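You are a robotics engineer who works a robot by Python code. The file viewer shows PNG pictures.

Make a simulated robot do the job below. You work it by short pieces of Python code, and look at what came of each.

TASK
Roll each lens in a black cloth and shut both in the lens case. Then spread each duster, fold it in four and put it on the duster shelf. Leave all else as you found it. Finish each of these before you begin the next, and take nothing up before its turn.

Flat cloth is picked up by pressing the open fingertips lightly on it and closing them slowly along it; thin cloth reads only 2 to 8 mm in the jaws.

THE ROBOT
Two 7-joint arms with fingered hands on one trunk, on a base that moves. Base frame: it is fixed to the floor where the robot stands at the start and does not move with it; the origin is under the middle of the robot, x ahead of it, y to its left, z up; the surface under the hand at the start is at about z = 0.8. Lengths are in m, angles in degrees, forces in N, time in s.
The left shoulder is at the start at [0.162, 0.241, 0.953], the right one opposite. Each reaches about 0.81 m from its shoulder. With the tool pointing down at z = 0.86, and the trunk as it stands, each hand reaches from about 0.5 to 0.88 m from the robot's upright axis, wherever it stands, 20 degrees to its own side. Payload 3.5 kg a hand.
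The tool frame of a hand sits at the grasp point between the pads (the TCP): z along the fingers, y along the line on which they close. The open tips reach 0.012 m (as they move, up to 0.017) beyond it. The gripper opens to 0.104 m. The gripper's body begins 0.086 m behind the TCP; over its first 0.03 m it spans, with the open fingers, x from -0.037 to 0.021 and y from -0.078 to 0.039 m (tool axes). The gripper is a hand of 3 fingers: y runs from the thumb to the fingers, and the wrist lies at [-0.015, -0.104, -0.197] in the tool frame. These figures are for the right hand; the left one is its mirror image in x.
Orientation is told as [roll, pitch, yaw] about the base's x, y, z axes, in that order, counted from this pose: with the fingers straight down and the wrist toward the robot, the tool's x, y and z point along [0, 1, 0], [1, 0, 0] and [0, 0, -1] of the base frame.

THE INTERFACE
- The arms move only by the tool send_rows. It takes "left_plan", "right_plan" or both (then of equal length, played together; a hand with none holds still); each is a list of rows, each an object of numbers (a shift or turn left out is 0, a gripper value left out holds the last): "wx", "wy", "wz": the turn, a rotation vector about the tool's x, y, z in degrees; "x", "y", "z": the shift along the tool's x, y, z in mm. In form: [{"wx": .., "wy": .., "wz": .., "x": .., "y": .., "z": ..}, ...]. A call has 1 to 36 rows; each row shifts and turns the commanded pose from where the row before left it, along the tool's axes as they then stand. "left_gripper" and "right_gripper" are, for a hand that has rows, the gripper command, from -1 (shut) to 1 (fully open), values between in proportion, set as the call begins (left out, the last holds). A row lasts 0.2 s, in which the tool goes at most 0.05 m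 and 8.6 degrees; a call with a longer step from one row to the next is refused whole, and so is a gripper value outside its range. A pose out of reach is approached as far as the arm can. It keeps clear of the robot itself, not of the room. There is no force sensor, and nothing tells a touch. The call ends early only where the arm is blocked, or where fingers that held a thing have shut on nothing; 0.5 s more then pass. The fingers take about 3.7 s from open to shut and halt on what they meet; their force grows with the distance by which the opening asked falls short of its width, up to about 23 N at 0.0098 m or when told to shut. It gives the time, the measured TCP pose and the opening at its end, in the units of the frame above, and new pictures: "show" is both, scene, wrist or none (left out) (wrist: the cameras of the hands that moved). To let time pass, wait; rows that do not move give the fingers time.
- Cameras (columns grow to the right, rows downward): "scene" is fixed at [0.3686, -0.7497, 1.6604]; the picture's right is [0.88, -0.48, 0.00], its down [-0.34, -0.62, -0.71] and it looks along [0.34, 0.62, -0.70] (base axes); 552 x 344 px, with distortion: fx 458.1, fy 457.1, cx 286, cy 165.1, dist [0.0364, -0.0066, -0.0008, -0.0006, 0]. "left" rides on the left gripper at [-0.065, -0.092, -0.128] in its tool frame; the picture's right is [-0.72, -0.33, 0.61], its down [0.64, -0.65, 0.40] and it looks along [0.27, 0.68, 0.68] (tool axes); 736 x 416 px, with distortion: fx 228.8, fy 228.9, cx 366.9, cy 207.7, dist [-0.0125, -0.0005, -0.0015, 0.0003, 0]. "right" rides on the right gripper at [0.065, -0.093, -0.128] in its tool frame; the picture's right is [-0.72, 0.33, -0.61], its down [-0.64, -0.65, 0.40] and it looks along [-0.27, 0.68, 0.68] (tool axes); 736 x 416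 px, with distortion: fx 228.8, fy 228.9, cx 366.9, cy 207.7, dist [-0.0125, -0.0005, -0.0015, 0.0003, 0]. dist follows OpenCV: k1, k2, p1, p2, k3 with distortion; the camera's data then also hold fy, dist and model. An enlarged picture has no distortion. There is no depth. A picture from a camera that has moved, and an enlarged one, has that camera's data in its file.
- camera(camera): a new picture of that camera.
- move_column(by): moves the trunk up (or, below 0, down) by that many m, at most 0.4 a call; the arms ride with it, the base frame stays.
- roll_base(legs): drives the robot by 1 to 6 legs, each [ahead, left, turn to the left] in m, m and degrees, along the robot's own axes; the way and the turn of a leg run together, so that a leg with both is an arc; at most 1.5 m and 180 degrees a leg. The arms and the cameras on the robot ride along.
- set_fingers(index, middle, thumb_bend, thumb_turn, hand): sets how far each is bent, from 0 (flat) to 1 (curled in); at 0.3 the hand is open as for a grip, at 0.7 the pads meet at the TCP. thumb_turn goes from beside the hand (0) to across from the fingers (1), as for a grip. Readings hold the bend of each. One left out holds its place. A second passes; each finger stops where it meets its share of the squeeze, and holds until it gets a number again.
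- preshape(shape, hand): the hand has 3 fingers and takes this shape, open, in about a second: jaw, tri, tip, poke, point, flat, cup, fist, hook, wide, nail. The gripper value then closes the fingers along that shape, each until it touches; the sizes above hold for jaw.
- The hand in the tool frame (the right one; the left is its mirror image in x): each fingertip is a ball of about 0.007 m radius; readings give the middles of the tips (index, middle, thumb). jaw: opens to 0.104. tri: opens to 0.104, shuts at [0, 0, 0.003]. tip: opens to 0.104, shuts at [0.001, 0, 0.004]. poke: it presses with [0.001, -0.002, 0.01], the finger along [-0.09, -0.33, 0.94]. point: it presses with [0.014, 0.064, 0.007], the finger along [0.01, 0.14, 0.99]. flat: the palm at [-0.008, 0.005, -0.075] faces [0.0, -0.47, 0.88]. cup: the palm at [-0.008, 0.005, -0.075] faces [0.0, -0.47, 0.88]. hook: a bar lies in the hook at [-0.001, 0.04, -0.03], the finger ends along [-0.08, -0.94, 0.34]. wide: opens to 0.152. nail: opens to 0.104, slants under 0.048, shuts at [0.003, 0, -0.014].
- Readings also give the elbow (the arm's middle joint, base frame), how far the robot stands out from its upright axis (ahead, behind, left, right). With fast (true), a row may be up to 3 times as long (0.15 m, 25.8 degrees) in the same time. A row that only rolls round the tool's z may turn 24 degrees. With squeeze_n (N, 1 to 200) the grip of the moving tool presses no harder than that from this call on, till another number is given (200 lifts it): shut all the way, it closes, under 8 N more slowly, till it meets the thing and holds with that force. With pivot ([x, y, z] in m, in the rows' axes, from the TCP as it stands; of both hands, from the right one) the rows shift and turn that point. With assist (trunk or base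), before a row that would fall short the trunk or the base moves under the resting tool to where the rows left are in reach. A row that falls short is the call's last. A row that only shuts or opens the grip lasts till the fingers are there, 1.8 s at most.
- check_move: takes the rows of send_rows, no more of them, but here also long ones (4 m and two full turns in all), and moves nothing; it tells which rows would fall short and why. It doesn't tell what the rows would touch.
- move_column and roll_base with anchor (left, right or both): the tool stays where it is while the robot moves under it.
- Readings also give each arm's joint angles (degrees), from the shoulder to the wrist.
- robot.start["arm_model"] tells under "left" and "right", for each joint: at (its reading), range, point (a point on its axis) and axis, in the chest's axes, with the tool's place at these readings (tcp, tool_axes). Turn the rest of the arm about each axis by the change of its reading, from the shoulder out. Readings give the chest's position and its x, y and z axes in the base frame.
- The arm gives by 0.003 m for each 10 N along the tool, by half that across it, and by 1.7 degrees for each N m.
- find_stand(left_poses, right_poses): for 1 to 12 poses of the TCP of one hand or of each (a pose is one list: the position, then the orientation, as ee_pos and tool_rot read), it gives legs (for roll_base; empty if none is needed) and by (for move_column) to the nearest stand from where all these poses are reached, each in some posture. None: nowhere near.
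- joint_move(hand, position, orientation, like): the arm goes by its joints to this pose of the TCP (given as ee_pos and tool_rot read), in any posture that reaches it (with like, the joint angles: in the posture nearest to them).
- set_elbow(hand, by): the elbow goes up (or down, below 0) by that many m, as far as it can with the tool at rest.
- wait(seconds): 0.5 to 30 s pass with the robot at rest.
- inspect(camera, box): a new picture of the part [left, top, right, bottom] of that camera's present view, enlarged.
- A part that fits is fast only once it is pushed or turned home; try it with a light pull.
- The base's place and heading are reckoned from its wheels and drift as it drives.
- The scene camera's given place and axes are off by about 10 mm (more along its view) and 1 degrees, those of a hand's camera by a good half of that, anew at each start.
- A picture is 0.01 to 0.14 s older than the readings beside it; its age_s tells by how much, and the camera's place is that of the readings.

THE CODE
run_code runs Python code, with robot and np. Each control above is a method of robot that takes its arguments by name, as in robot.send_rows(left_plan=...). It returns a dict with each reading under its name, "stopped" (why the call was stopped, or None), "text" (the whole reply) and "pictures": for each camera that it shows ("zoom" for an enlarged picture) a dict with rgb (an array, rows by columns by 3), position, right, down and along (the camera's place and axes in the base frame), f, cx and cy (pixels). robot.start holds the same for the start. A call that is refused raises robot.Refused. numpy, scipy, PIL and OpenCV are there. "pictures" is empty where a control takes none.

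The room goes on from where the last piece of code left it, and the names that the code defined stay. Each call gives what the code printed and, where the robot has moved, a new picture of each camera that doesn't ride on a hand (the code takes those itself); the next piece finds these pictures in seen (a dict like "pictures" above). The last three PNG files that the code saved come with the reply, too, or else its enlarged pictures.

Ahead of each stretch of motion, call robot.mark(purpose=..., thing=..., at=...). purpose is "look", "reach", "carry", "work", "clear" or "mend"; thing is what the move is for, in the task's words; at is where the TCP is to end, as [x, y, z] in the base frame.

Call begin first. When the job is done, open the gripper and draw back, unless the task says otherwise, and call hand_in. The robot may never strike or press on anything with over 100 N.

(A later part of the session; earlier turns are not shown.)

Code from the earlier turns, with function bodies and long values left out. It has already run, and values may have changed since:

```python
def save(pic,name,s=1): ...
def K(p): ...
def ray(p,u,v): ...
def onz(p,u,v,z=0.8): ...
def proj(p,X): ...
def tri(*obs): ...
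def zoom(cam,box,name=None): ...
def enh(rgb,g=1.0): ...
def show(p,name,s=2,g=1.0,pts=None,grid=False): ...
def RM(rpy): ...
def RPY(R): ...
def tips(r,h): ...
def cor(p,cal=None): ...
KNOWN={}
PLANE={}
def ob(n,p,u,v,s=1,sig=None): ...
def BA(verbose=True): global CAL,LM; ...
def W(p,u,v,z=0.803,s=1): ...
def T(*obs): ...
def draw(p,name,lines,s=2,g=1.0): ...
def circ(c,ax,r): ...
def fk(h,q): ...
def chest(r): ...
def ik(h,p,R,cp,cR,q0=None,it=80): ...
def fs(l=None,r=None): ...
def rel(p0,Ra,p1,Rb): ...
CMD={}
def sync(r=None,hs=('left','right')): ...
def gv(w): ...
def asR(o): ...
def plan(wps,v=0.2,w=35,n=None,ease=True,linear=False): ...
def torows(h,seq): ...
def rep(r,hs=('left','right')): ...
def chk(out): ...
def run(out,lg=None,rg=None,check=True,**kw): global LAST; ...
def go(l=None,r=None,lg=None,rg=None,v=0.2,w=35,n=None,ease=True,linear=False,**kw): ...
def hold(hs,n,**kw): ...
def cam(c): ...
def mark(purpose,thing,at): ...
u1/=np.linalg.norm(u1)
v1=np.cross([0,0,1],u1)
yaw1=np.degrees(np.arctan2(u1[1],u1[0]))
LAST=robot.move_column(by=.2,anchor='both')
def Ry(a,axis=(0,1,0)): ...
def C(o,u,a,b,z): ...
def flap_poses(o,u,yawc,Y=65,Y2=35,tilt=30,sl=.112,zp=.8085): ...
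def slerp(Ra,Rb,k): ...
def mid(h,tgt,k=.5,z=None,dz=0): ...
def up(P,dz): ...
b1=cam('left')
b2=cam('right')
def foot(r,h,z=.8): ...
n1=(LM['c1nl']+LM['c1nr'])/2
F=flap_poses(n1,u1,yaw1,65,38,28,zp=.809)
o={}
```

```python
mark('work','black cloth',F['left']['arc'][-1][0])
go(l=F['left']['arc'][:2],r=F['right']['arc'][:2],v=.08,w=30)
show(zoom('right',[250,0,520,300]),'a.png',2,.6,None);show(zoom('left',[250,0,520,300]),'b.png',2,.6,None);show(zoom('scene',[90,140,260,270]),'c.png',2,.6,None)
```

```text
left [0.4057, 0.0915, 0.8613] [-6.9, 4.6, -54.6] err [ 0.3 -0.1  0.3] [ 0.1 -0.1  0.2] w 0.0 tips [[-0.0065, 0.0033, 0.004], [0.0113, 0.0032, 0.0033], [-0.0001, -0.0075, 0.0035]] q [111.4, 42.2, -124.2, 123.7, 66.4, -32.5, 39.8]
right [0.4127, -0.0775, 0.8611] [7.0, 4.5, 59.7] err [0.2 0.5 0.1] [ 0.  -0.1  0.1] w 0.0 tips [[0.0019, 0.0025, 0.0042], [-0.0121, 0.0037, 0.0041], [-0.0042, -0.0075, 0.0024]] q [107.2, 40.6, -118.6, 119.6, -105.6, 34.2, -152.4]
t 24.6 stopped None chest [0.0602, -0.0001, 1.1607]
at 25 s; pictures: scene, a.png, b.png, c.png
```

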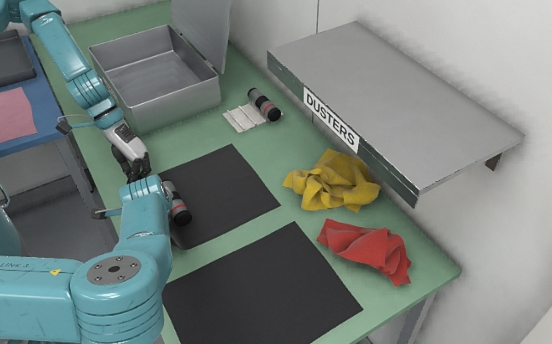

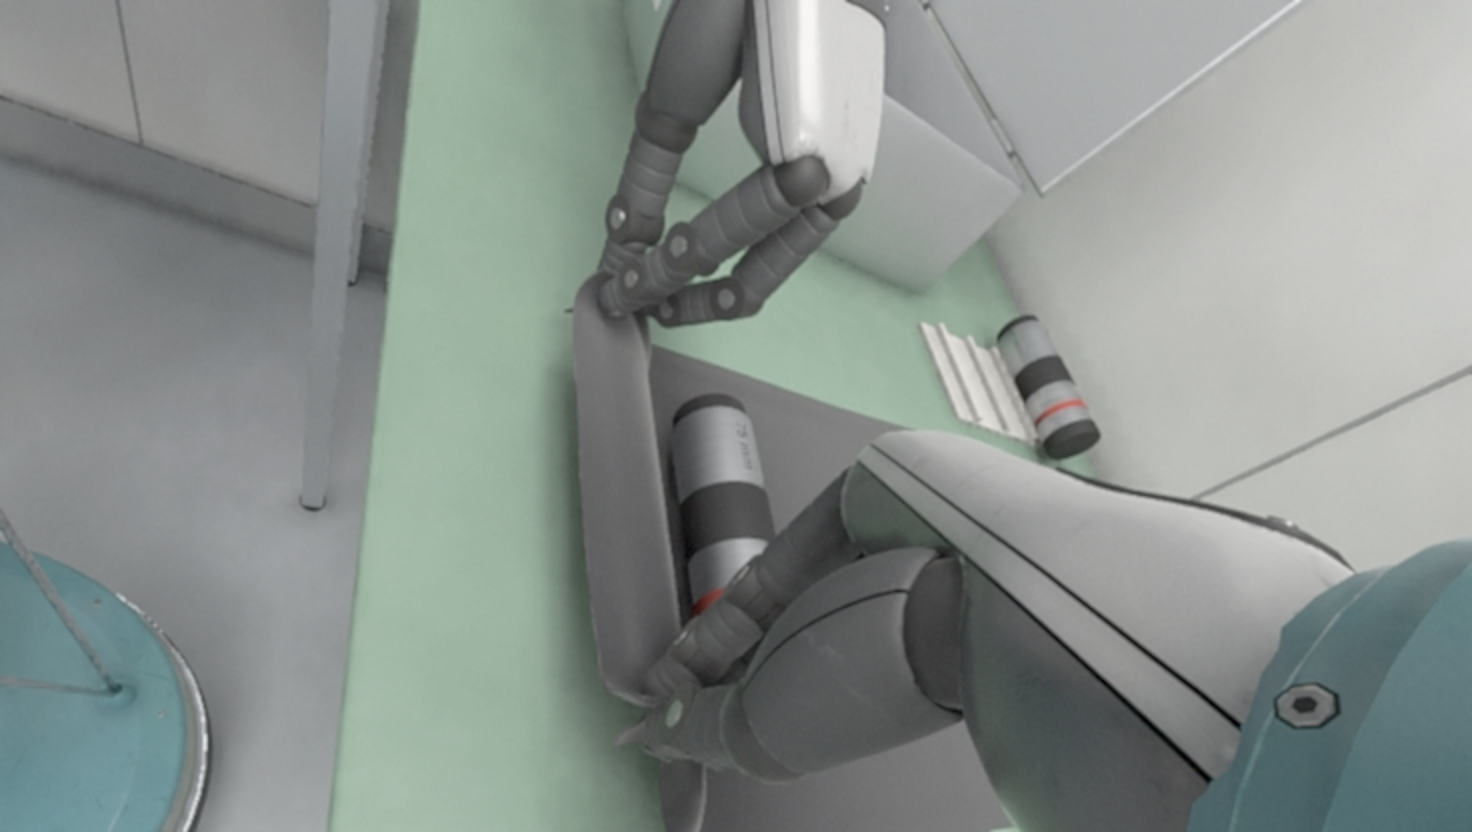

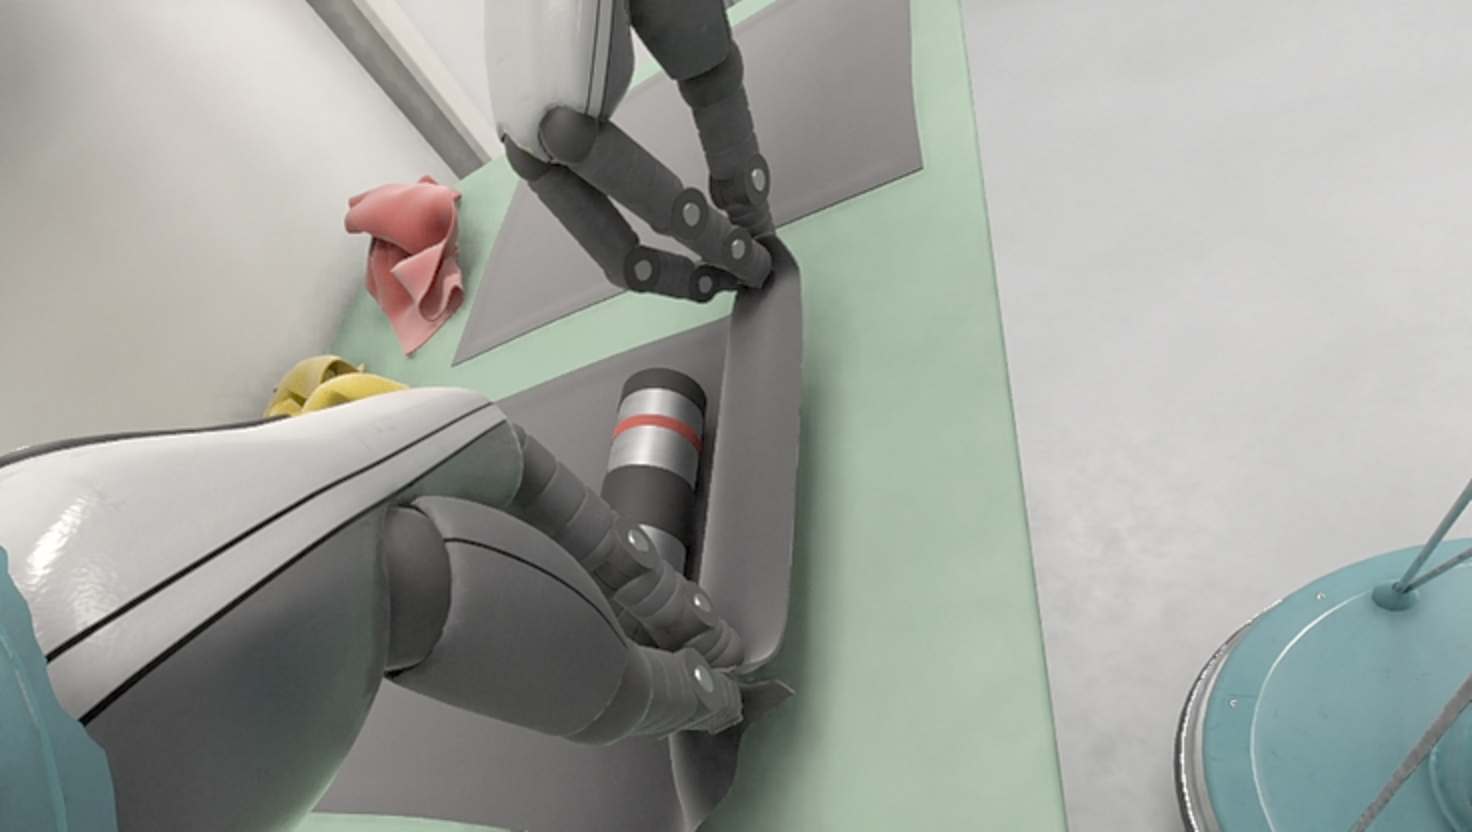

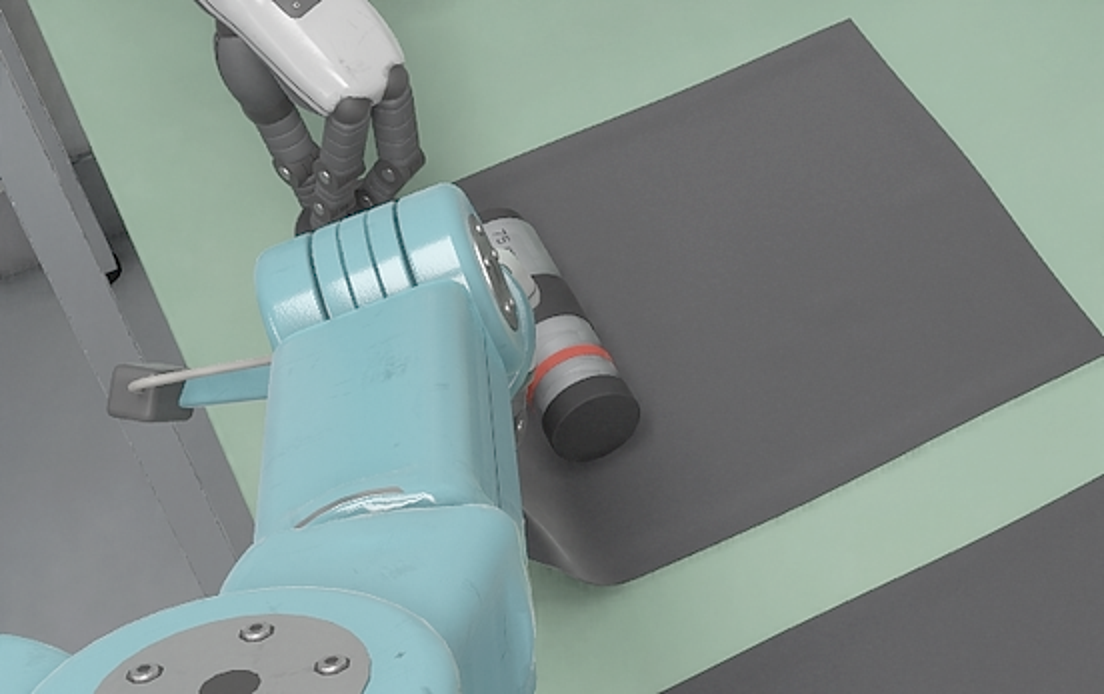

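```python
go(l=F['left']['arc'][2:],r=F['right']['arc'][2:],v=.08,w=25)
def views(bl=[250,0,520,300],br=[250,0,520,300],bs=[90,140,260,270],g=.6):
    V={}
    for n,c,b in [('a','left',bl),('b','right',br),('c','scene',bs)]:
        if b is None: continue
        V[c]=zoom(c,b);show(V[c],n+'.png',2,g)
    return V
V=views([280,20,520,320],[220,20,470,320])
```

```text
left [0.4828, 0.0945, 0.8471] [-18.2, 21.6, -39.1] err [ 0.4 -0.3  1.1] [-0.1 -0.   0.1] w 0.0 tips [[-0.0065, 0.0033, 0.004], [0.0113, 0.0032, 0.0033], [-0.0001, -0.0075, 0.0035]] q [106.8, 30.2, -120.1, 91.9, 107.8, -43.6, 21.4]
right [0.4896, -0.0729, 0.8464] [18.2, 21.4, 43.8] err [0.2 1.9 0.4] [ 0.3 -0.2 -0.1] w 0.0 tips [[0.0017, 0.0024, 0.0038], [-0.0121, 0.0037, 0.0041], [-0.0042, -0.0075, 0.0024]] q [102.3, 27.0, -113.6, 86.7, -73.0, 48.5, -163.3]
t 27.7 stopped None chest [0.0599, 0.0001, 1.16]
at 28 s; pictures: scene, a.png, b.png, c.png
```

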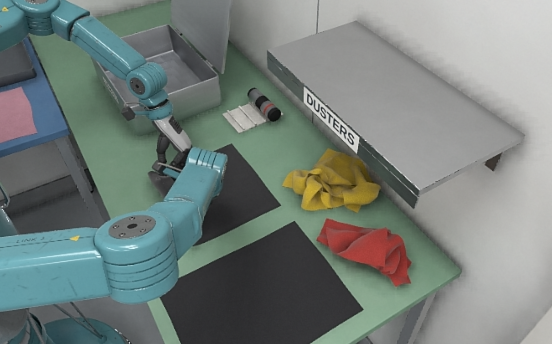

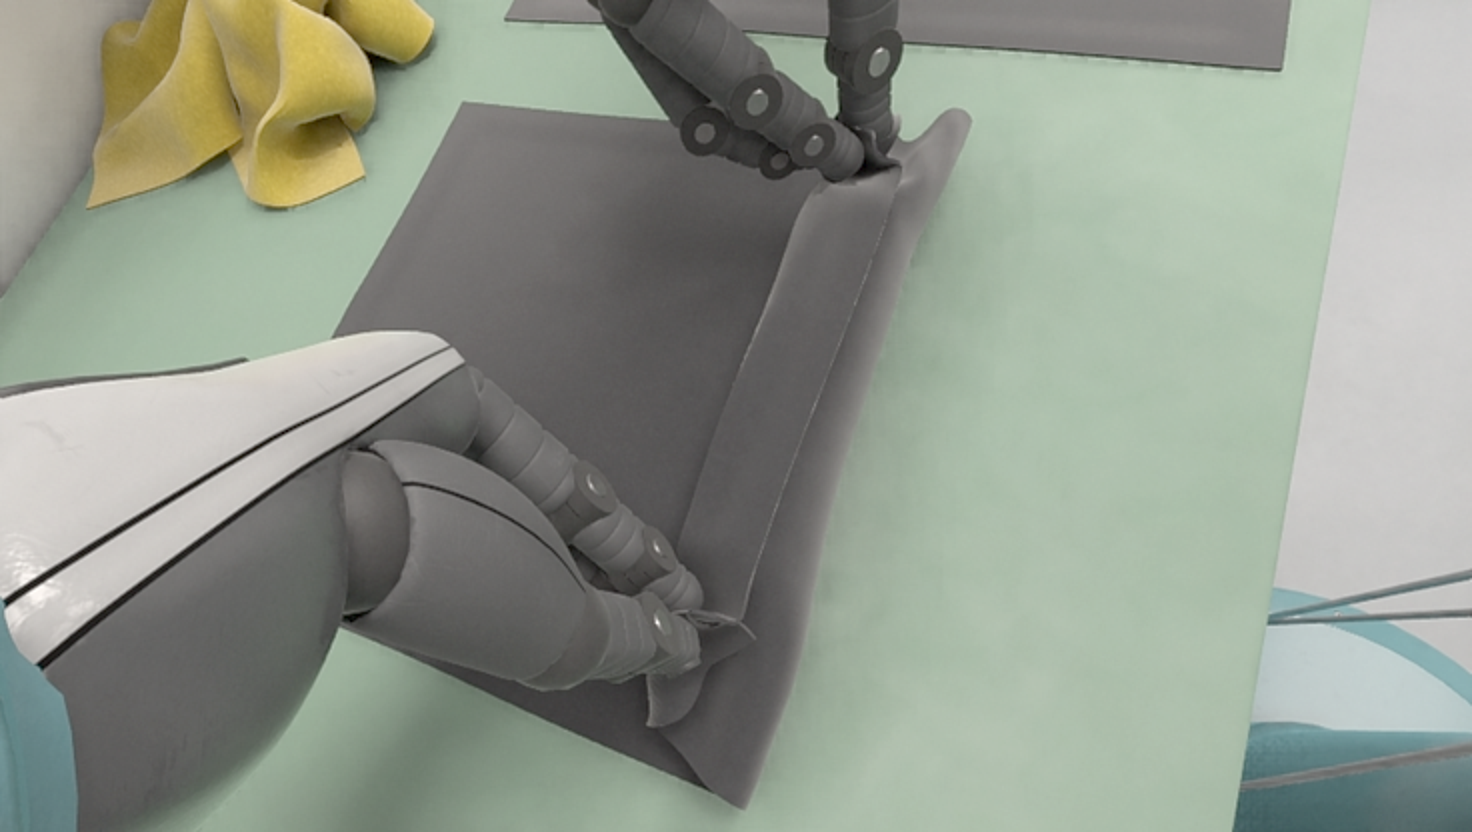

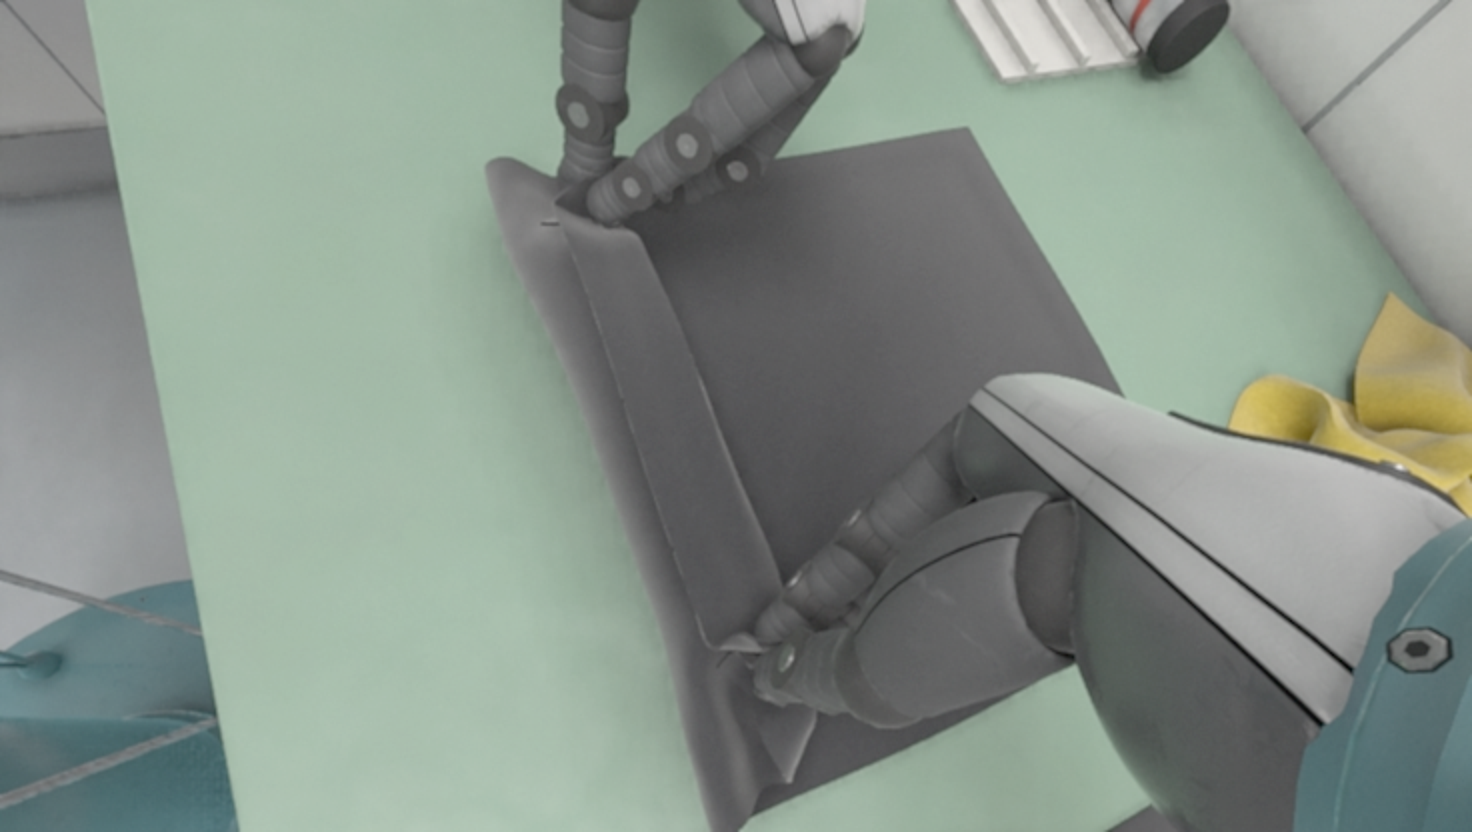

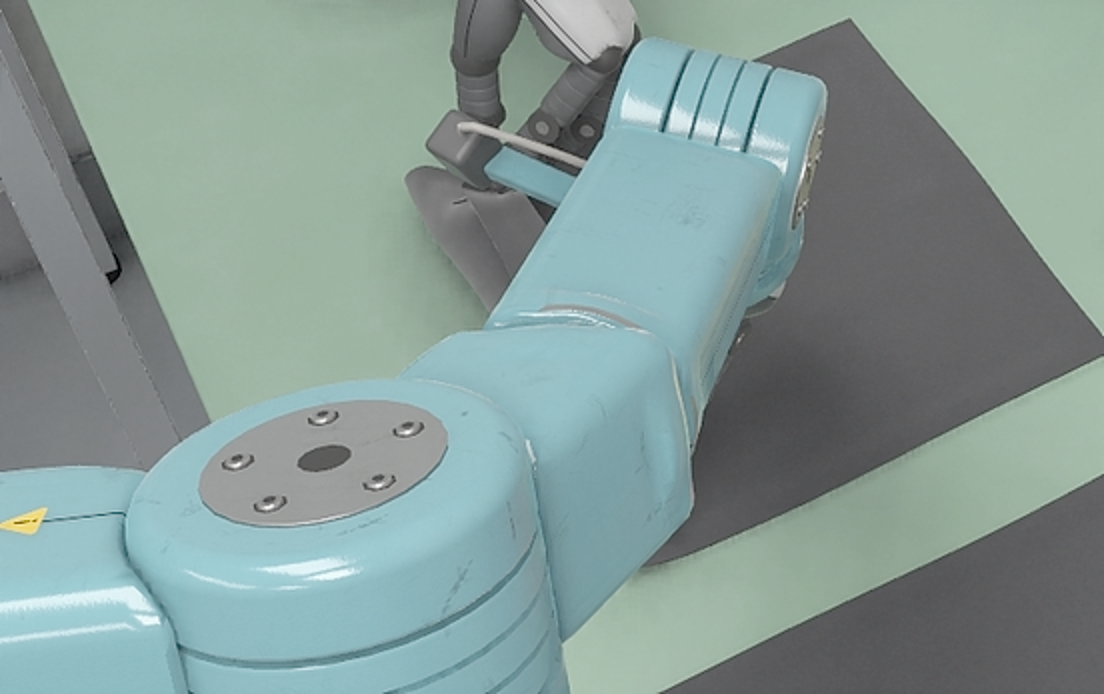

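```python
sl=.112
wp={}
for h,s in [('left',1),('right',-1)]:
    b1_=(F[h]['p1'][0]-n1)@v1-s*.001
    wp[h]=[(C(n1,u1,sl+.036,b1_,.839),Ry(25,v1)@RM([0,0,yaw1-s*35])),(C(n1,u1,sl+.044,b1_,.824),Ry(22,v1)@RM([0,0,yaw1-s*33]))]
mark('work','black cloth',wp['left'][-1][0])
go(l=wp['left'],r=wp['right'],v=.035,w=25)
V=views([280,20,520,320],[220,20,470,320])
```

```text
left [0.5049, 0.094, 0.8241] [-12.7, 18.4, -32.8] err [0.5 0.3 0.1] [-0.2  0.2 -0.1] w 0.0 tips [[-0.0065, 0.0033, 0.004], [0.0113, 0.0032, 0.0033], [-0.0001, -0.0075, 0.0035]] q [106.9, 27.3, -124.6, 91.1, 97.7, -37.2, 32.7]
right [0.5119, -0.0715, 0.8246] [12.5, 18.2, 37.6] err [0.6 0.4 0.6] [ 0.1 -0.   0.2] w 0.0 tips [[0.0023, 0.0027, 0.0038], [-0.0121, 0.0037, 0.0041], [-0.0042, -0.0075, 0.0024]] q [103.0, 24.3, -118.9, 86.2, -81.2, 41.3, -154.1]
t 29.4 stopped None chest [0.0598, 0.0, 1.1615]
at 30 s; pictures: scene, a.png, b.png, c.png
```

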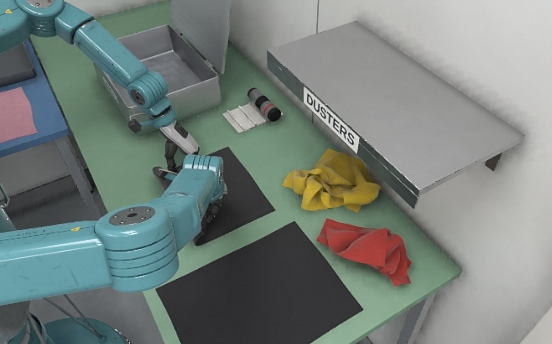

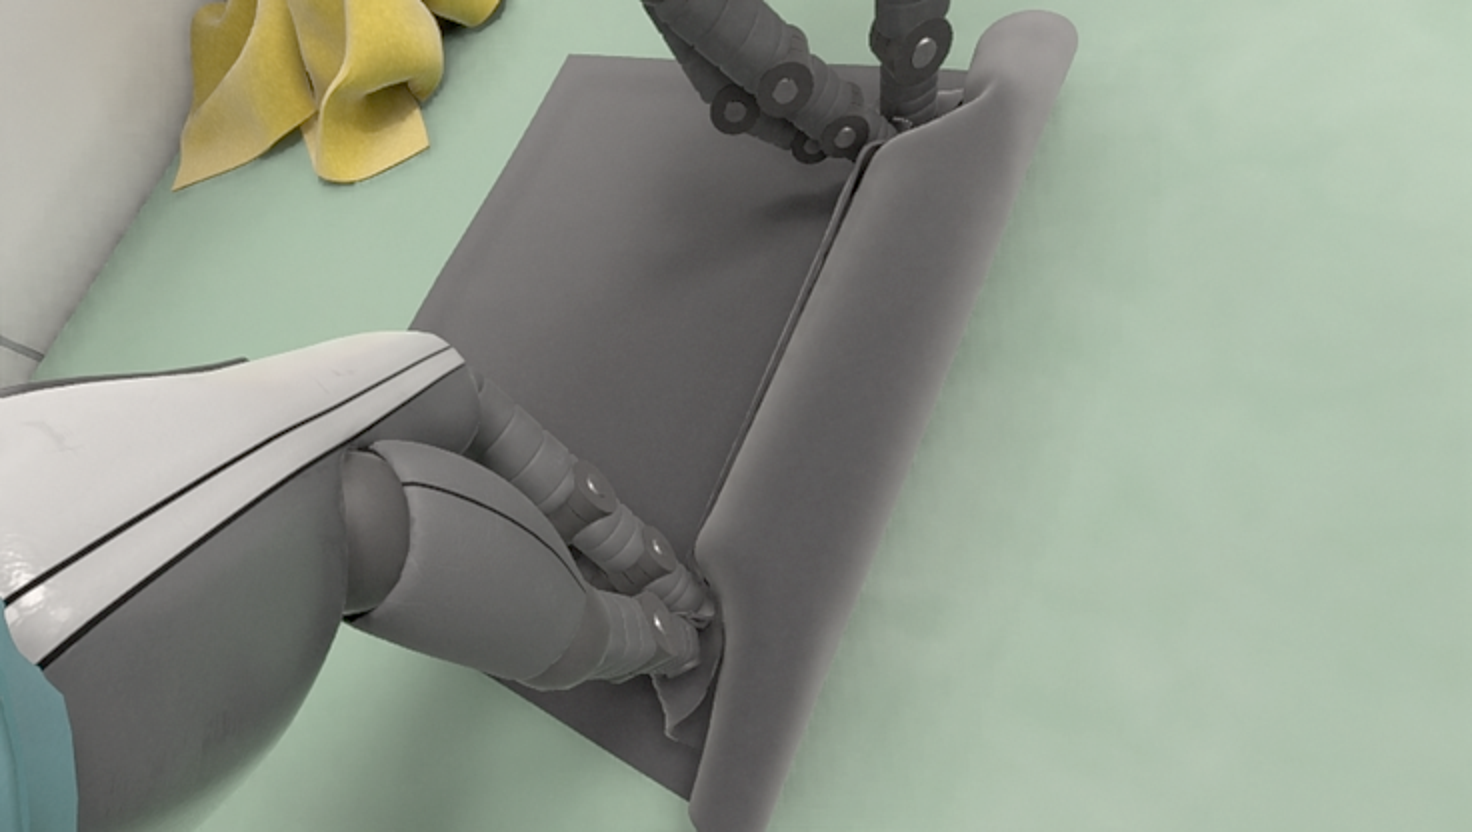

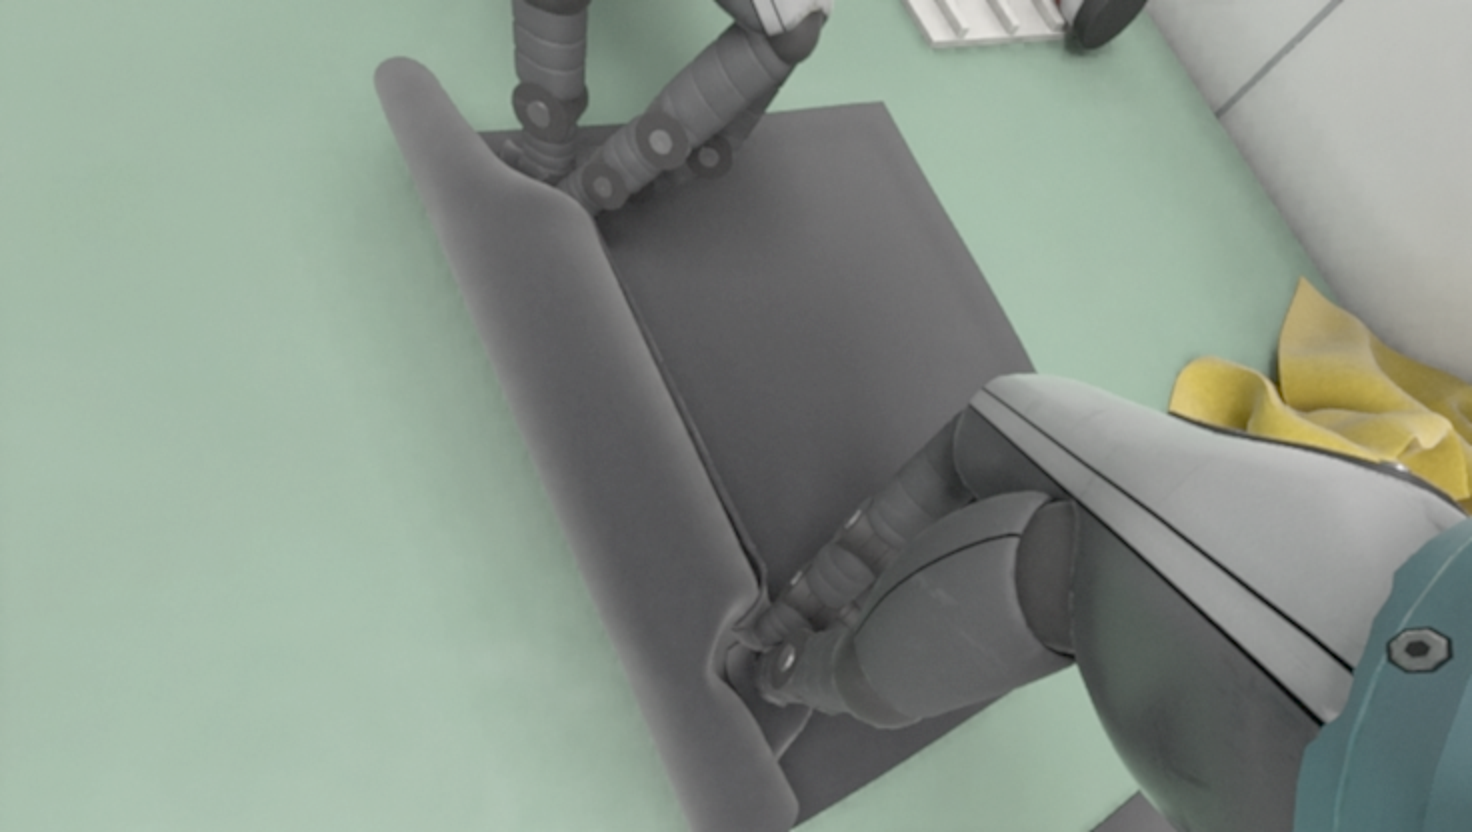

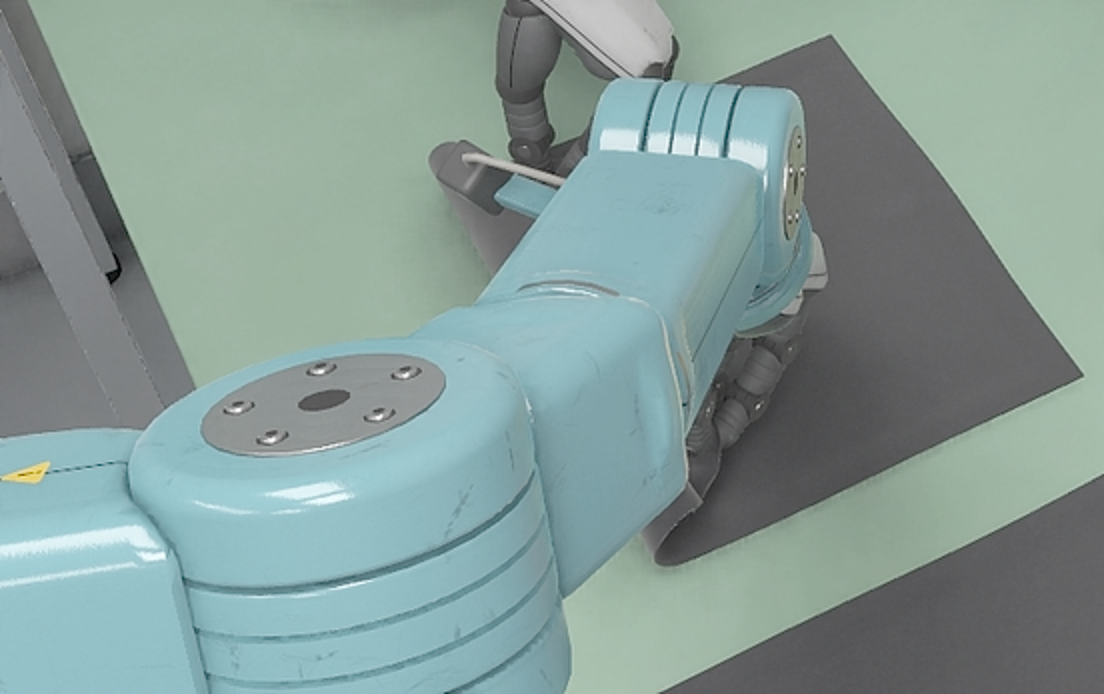

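```python
print(T((V['left'],705,535,2),(V['right'],583,208,2)),T((V['left'],878,150,2),(V['right'],752,590,2)))
mark('clear','black cloth',CMD['left'][0]+[.01,.02,.06])
o={}
for h in F:
    p,R=CMD[h];d=R[:,1].copy();d[2]=0;d/=np.linalg.norm(d)
    o[h]=[(p+d*.0015*k+[0,0,.0008*k],R) for k in range(1,6)]
run(o,lg=gv(.022),rg=gv(.022))
V=views([280,20,520,320],[220,20,470,320],None)
```

```text
(array([0.4993, 0.0697, 0.8358]), [0.0001, 0.0001]) (array([ 0.5053, -0.0555,  0.8327]), [0.0009, 0.0009])
left [0.5105, 0.0897, 0.8282] [-12.7, 18.5, -32.8] err [-0.2  0.1  0.2] [-0.1  0.3 -0.1] w 0.0239 tips [[-0.0065, 0.0178, 0.0037], [0.0109, 0.0187, 0.0034], [0.0003, -0.0192, 0.0032]] q [106.6, 26.4, -123.6, 89.5, 98.9, -38.3, 31.5]
right [0.5172, -0.0666, 0.8283] [12.5, 18.3, 37.6] err [-0.1  0.7  0.3] [0.1 0.  0.2] w 0.0232 tips [[0.0065, 0.0188, 0.0035], [-0.012, 0.018, 0.0038], [-0.0004, -0.019, 0.0034]] q [102.9, 23.3, -118.1, 84.5, -80.2, 42.2, -155.0]
t 31.4 stopped None chest [0.0597, 0.0, 1.1615]
at 31 s; pictures: scene, a.png, b.png
```

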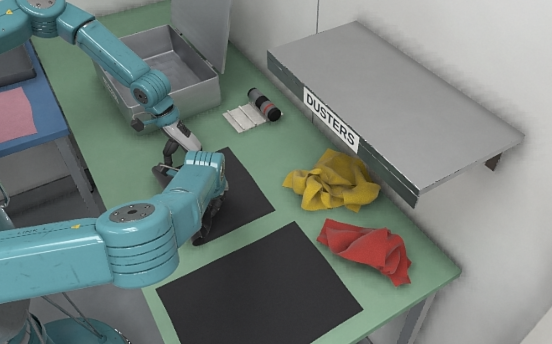

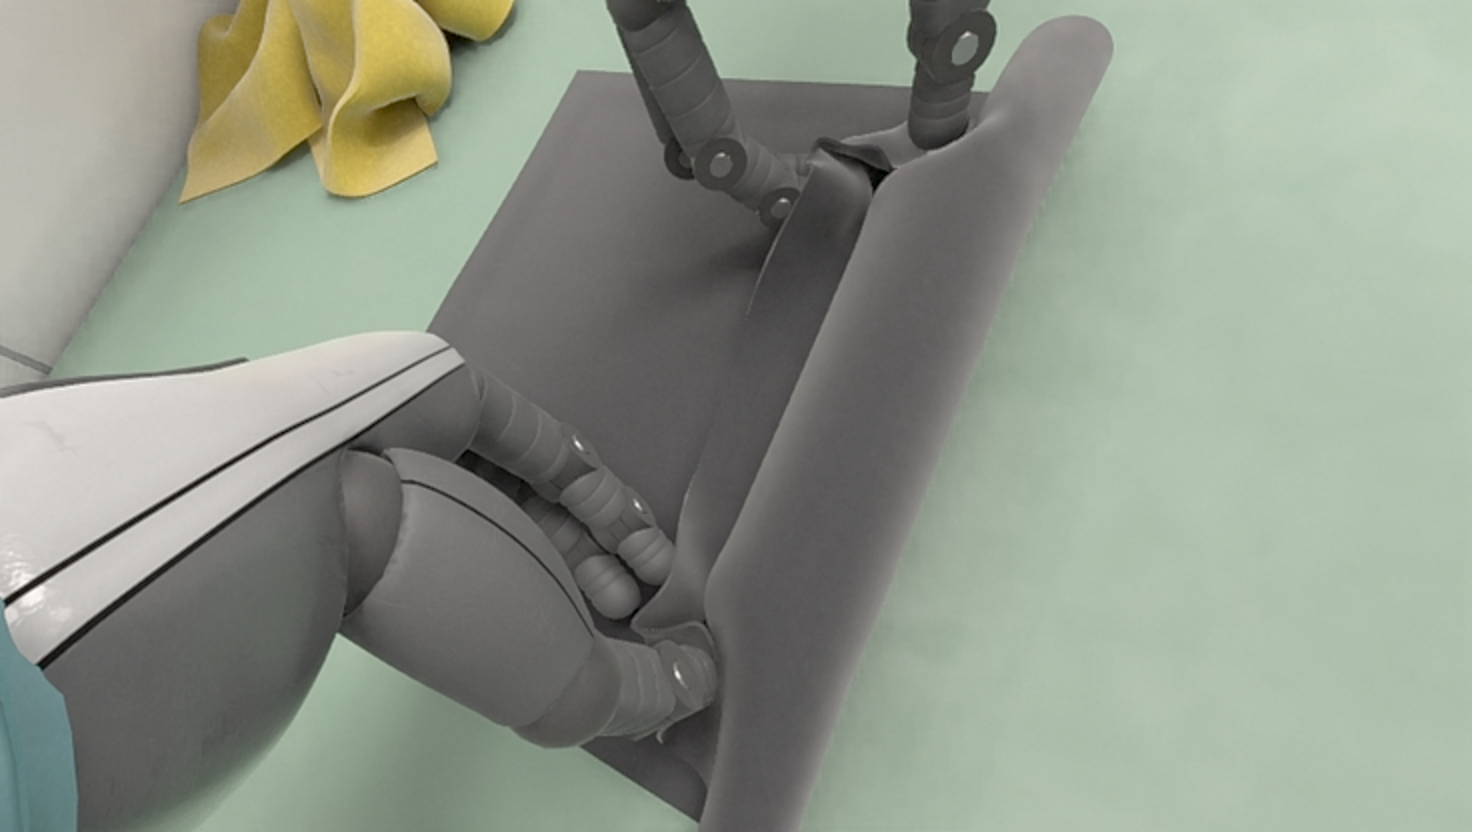

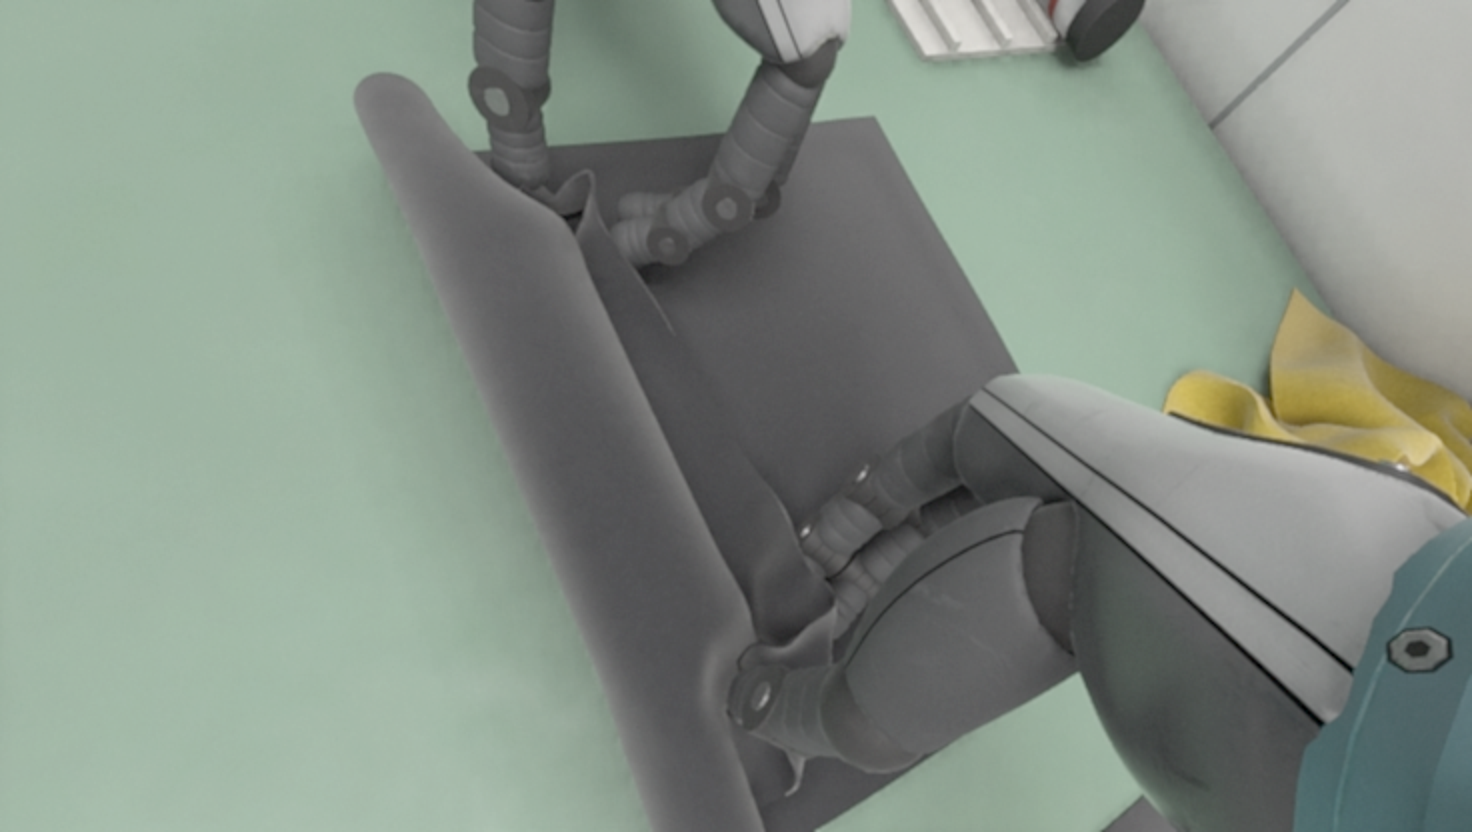

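```python
pl_,Rl=CMD['left'];pr_,Rr_=CMD['right']
lf=([.43,.012,.88],RM([0,-22,yaw1]));rf=([.52,-.20,.92],RM([0,5,45]))
l=[(pl_+[.010,.002,.010],Rl),(pl_+[.016,.004,.045],Rl),lf]
r=[(pr_+[.010,-.002,.010],Rr_),(pr_+[.016,-.010,.045],Rr_),rf]
mark('clear','black cloth',lf[0])
go(l=l,r=r,v=.12,w=36)
mark('reach','lens in black cloth',[.42,.008,.79])
LAST=robot.preshape(shape='flat',hand='left');print(LAST['text'])
V=views(None,[100,0,520,330])
```

```text
left [0.4298, 0.0113, 0.8807] [0.0, -21.9, 2.3] err [-0.2 -0.7  0.7] [-0.   0.1 -0.1] w 0.0239 tips [[-0.0065, 0.0178, 0.0037], [0.0109, 0.0187, 0.0034], [0.0003, -0.0192, 0.0032]] q [100.5, 4.3, -120.2, 126.2, 27.4, -105.4, 131.9]
right [0.5198, -0.1993, 0.9204] [0.1, 5.0, 44.9] err [-0.2  0.7  0.4] [ 0.1  0.1 -0.1] w 0.0232 tips [[0.0065, 0.0188, 0.0035], [-0.012, 0.018, 0.0038], [-0.0004, -0.019, 0.0034]] q [116.8, 51.9, -118.7, 106.8, -89.0, 41.0, -170.7]
t 35.1 stopped None chest [0.0598, 0.0001, 1.1611]
time_s: 36.0
left_ee_pos: [0.4298, 0.0114, 0.8807]
left_tool_rot: [0.1, -21.8, 2.1]
left_gripper_width: 0.0961
left_shape: flat
left_bend: [0.04, 0.02, 0.34, 0.19]
left_fingertips: [[-0.0111, 0.0935, -0.0208], [0.0098, 0.1029, -0.0173], [-0.0434, 0.0539, -0.0455]]
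left_joint angles: [100.5, 4.3, -120.2, 126.3, 27.5, -105.3, 131.8]
left_elbow: [0.382, 0.238, 1.149]
right_ee_pos: [0.5199, -0.1992, 0.9205]
right_tool_rot: [0.1, 5.0, 44.9]
right_gripper_width: 0.0232
right_shape: jaw
right_bend: [0.61, 0.62, 0.61, 1.0]
right_fingertips: [[0.0065, 0.0188, 0.0035], [-0.012, 0.018, 0.0038], [-0.0004, -0.019, 0.0034]]
right_joint angles: [116.8, 51.8, -118.7, 106.8, -89.0, 41.1, -170.6]
right_elbow: [0.281, -0.462, 1.206]
trunk travel left (down, up): [-0.255, 0.499]
robot x, y, heading: [-0.0013, -0.0019, 0.2]
stands out: [0.58, 0.24, 0.32, 0.54]
chest position: [0.0598, 0.0, 1.1611]
chest axes: [[0.9861, 0.0, -0.1662], [0.0, 1.0, 0.0], [0.1662, 0.0, 0.9861]]
at 36 s; pictures: scene, b.png, c.png
```

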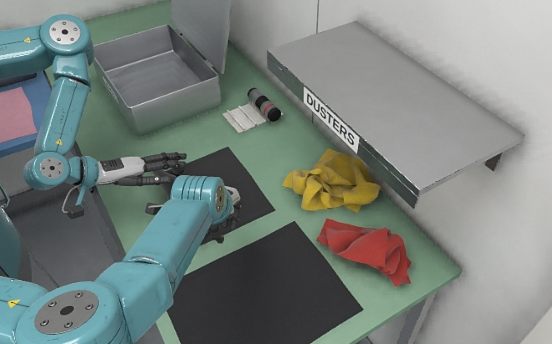

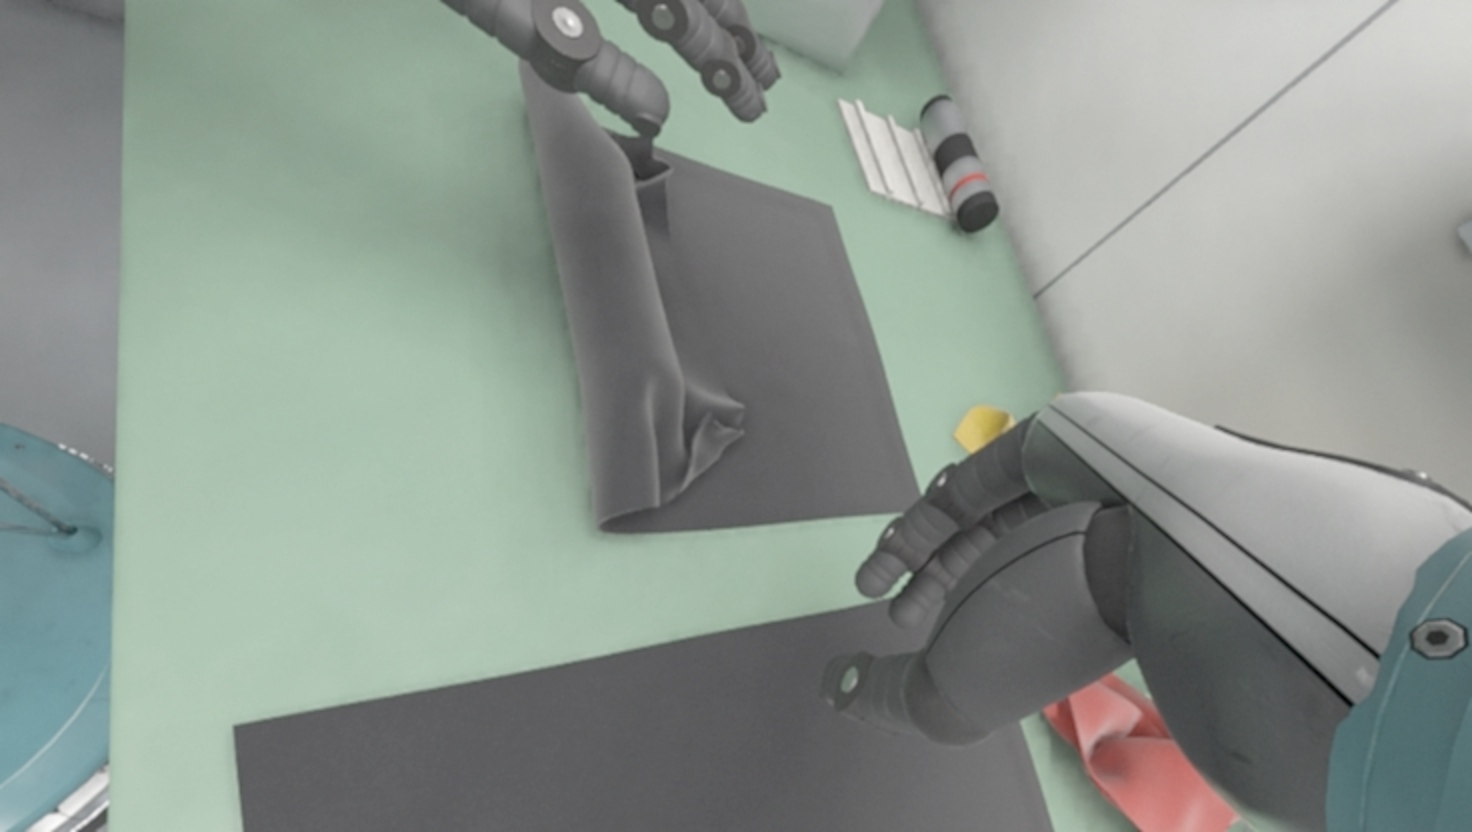

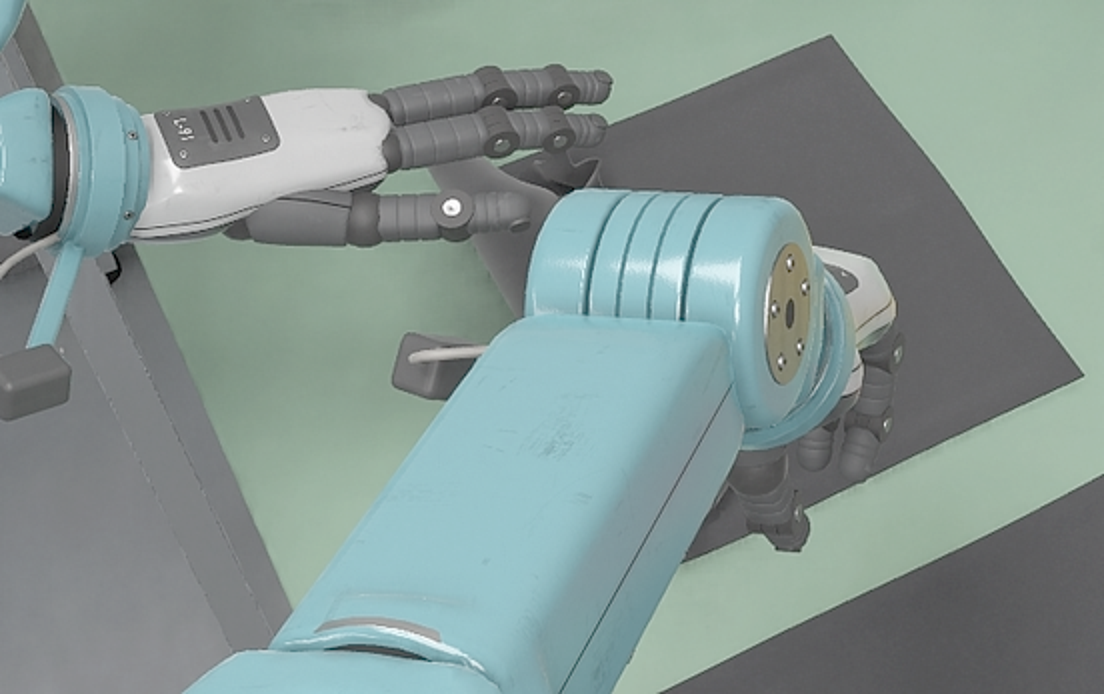

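```python
Vr=V['right'];Vs=V['scene']
b=cam('left');show(b,'a.png',2,.6)
zz=zoom('left',[200,100,520,330]);show(zz,'b.png',2,.6)
sc=zoom('scene',[55,135,205,225]);draw(sc,'c.png',[[t] for t in tips(LAST,'left')],2,.7)
print(W(Vs,831,35,.8005,2),W(Vs,1083,376,.8005,2),W(Vr,832,207,.8005,2),W(Vr,600,527,.803,2))
print(W(Vr,628,160,.835,2),W(Vr,678,375,.835,2))
```

```text
[0.6674 0.1453 0.8005] [ 0.6759 -0.1161  0.8005] [0.6667 0.1432 0.8005] [ 0.4699 -0.1197  0.803 ]
[0.4984 0.075  0.835 ] [ 0.5051 -0.055   0.835 ]
at 36 s; pictures: a.png, b.png, c.png
```

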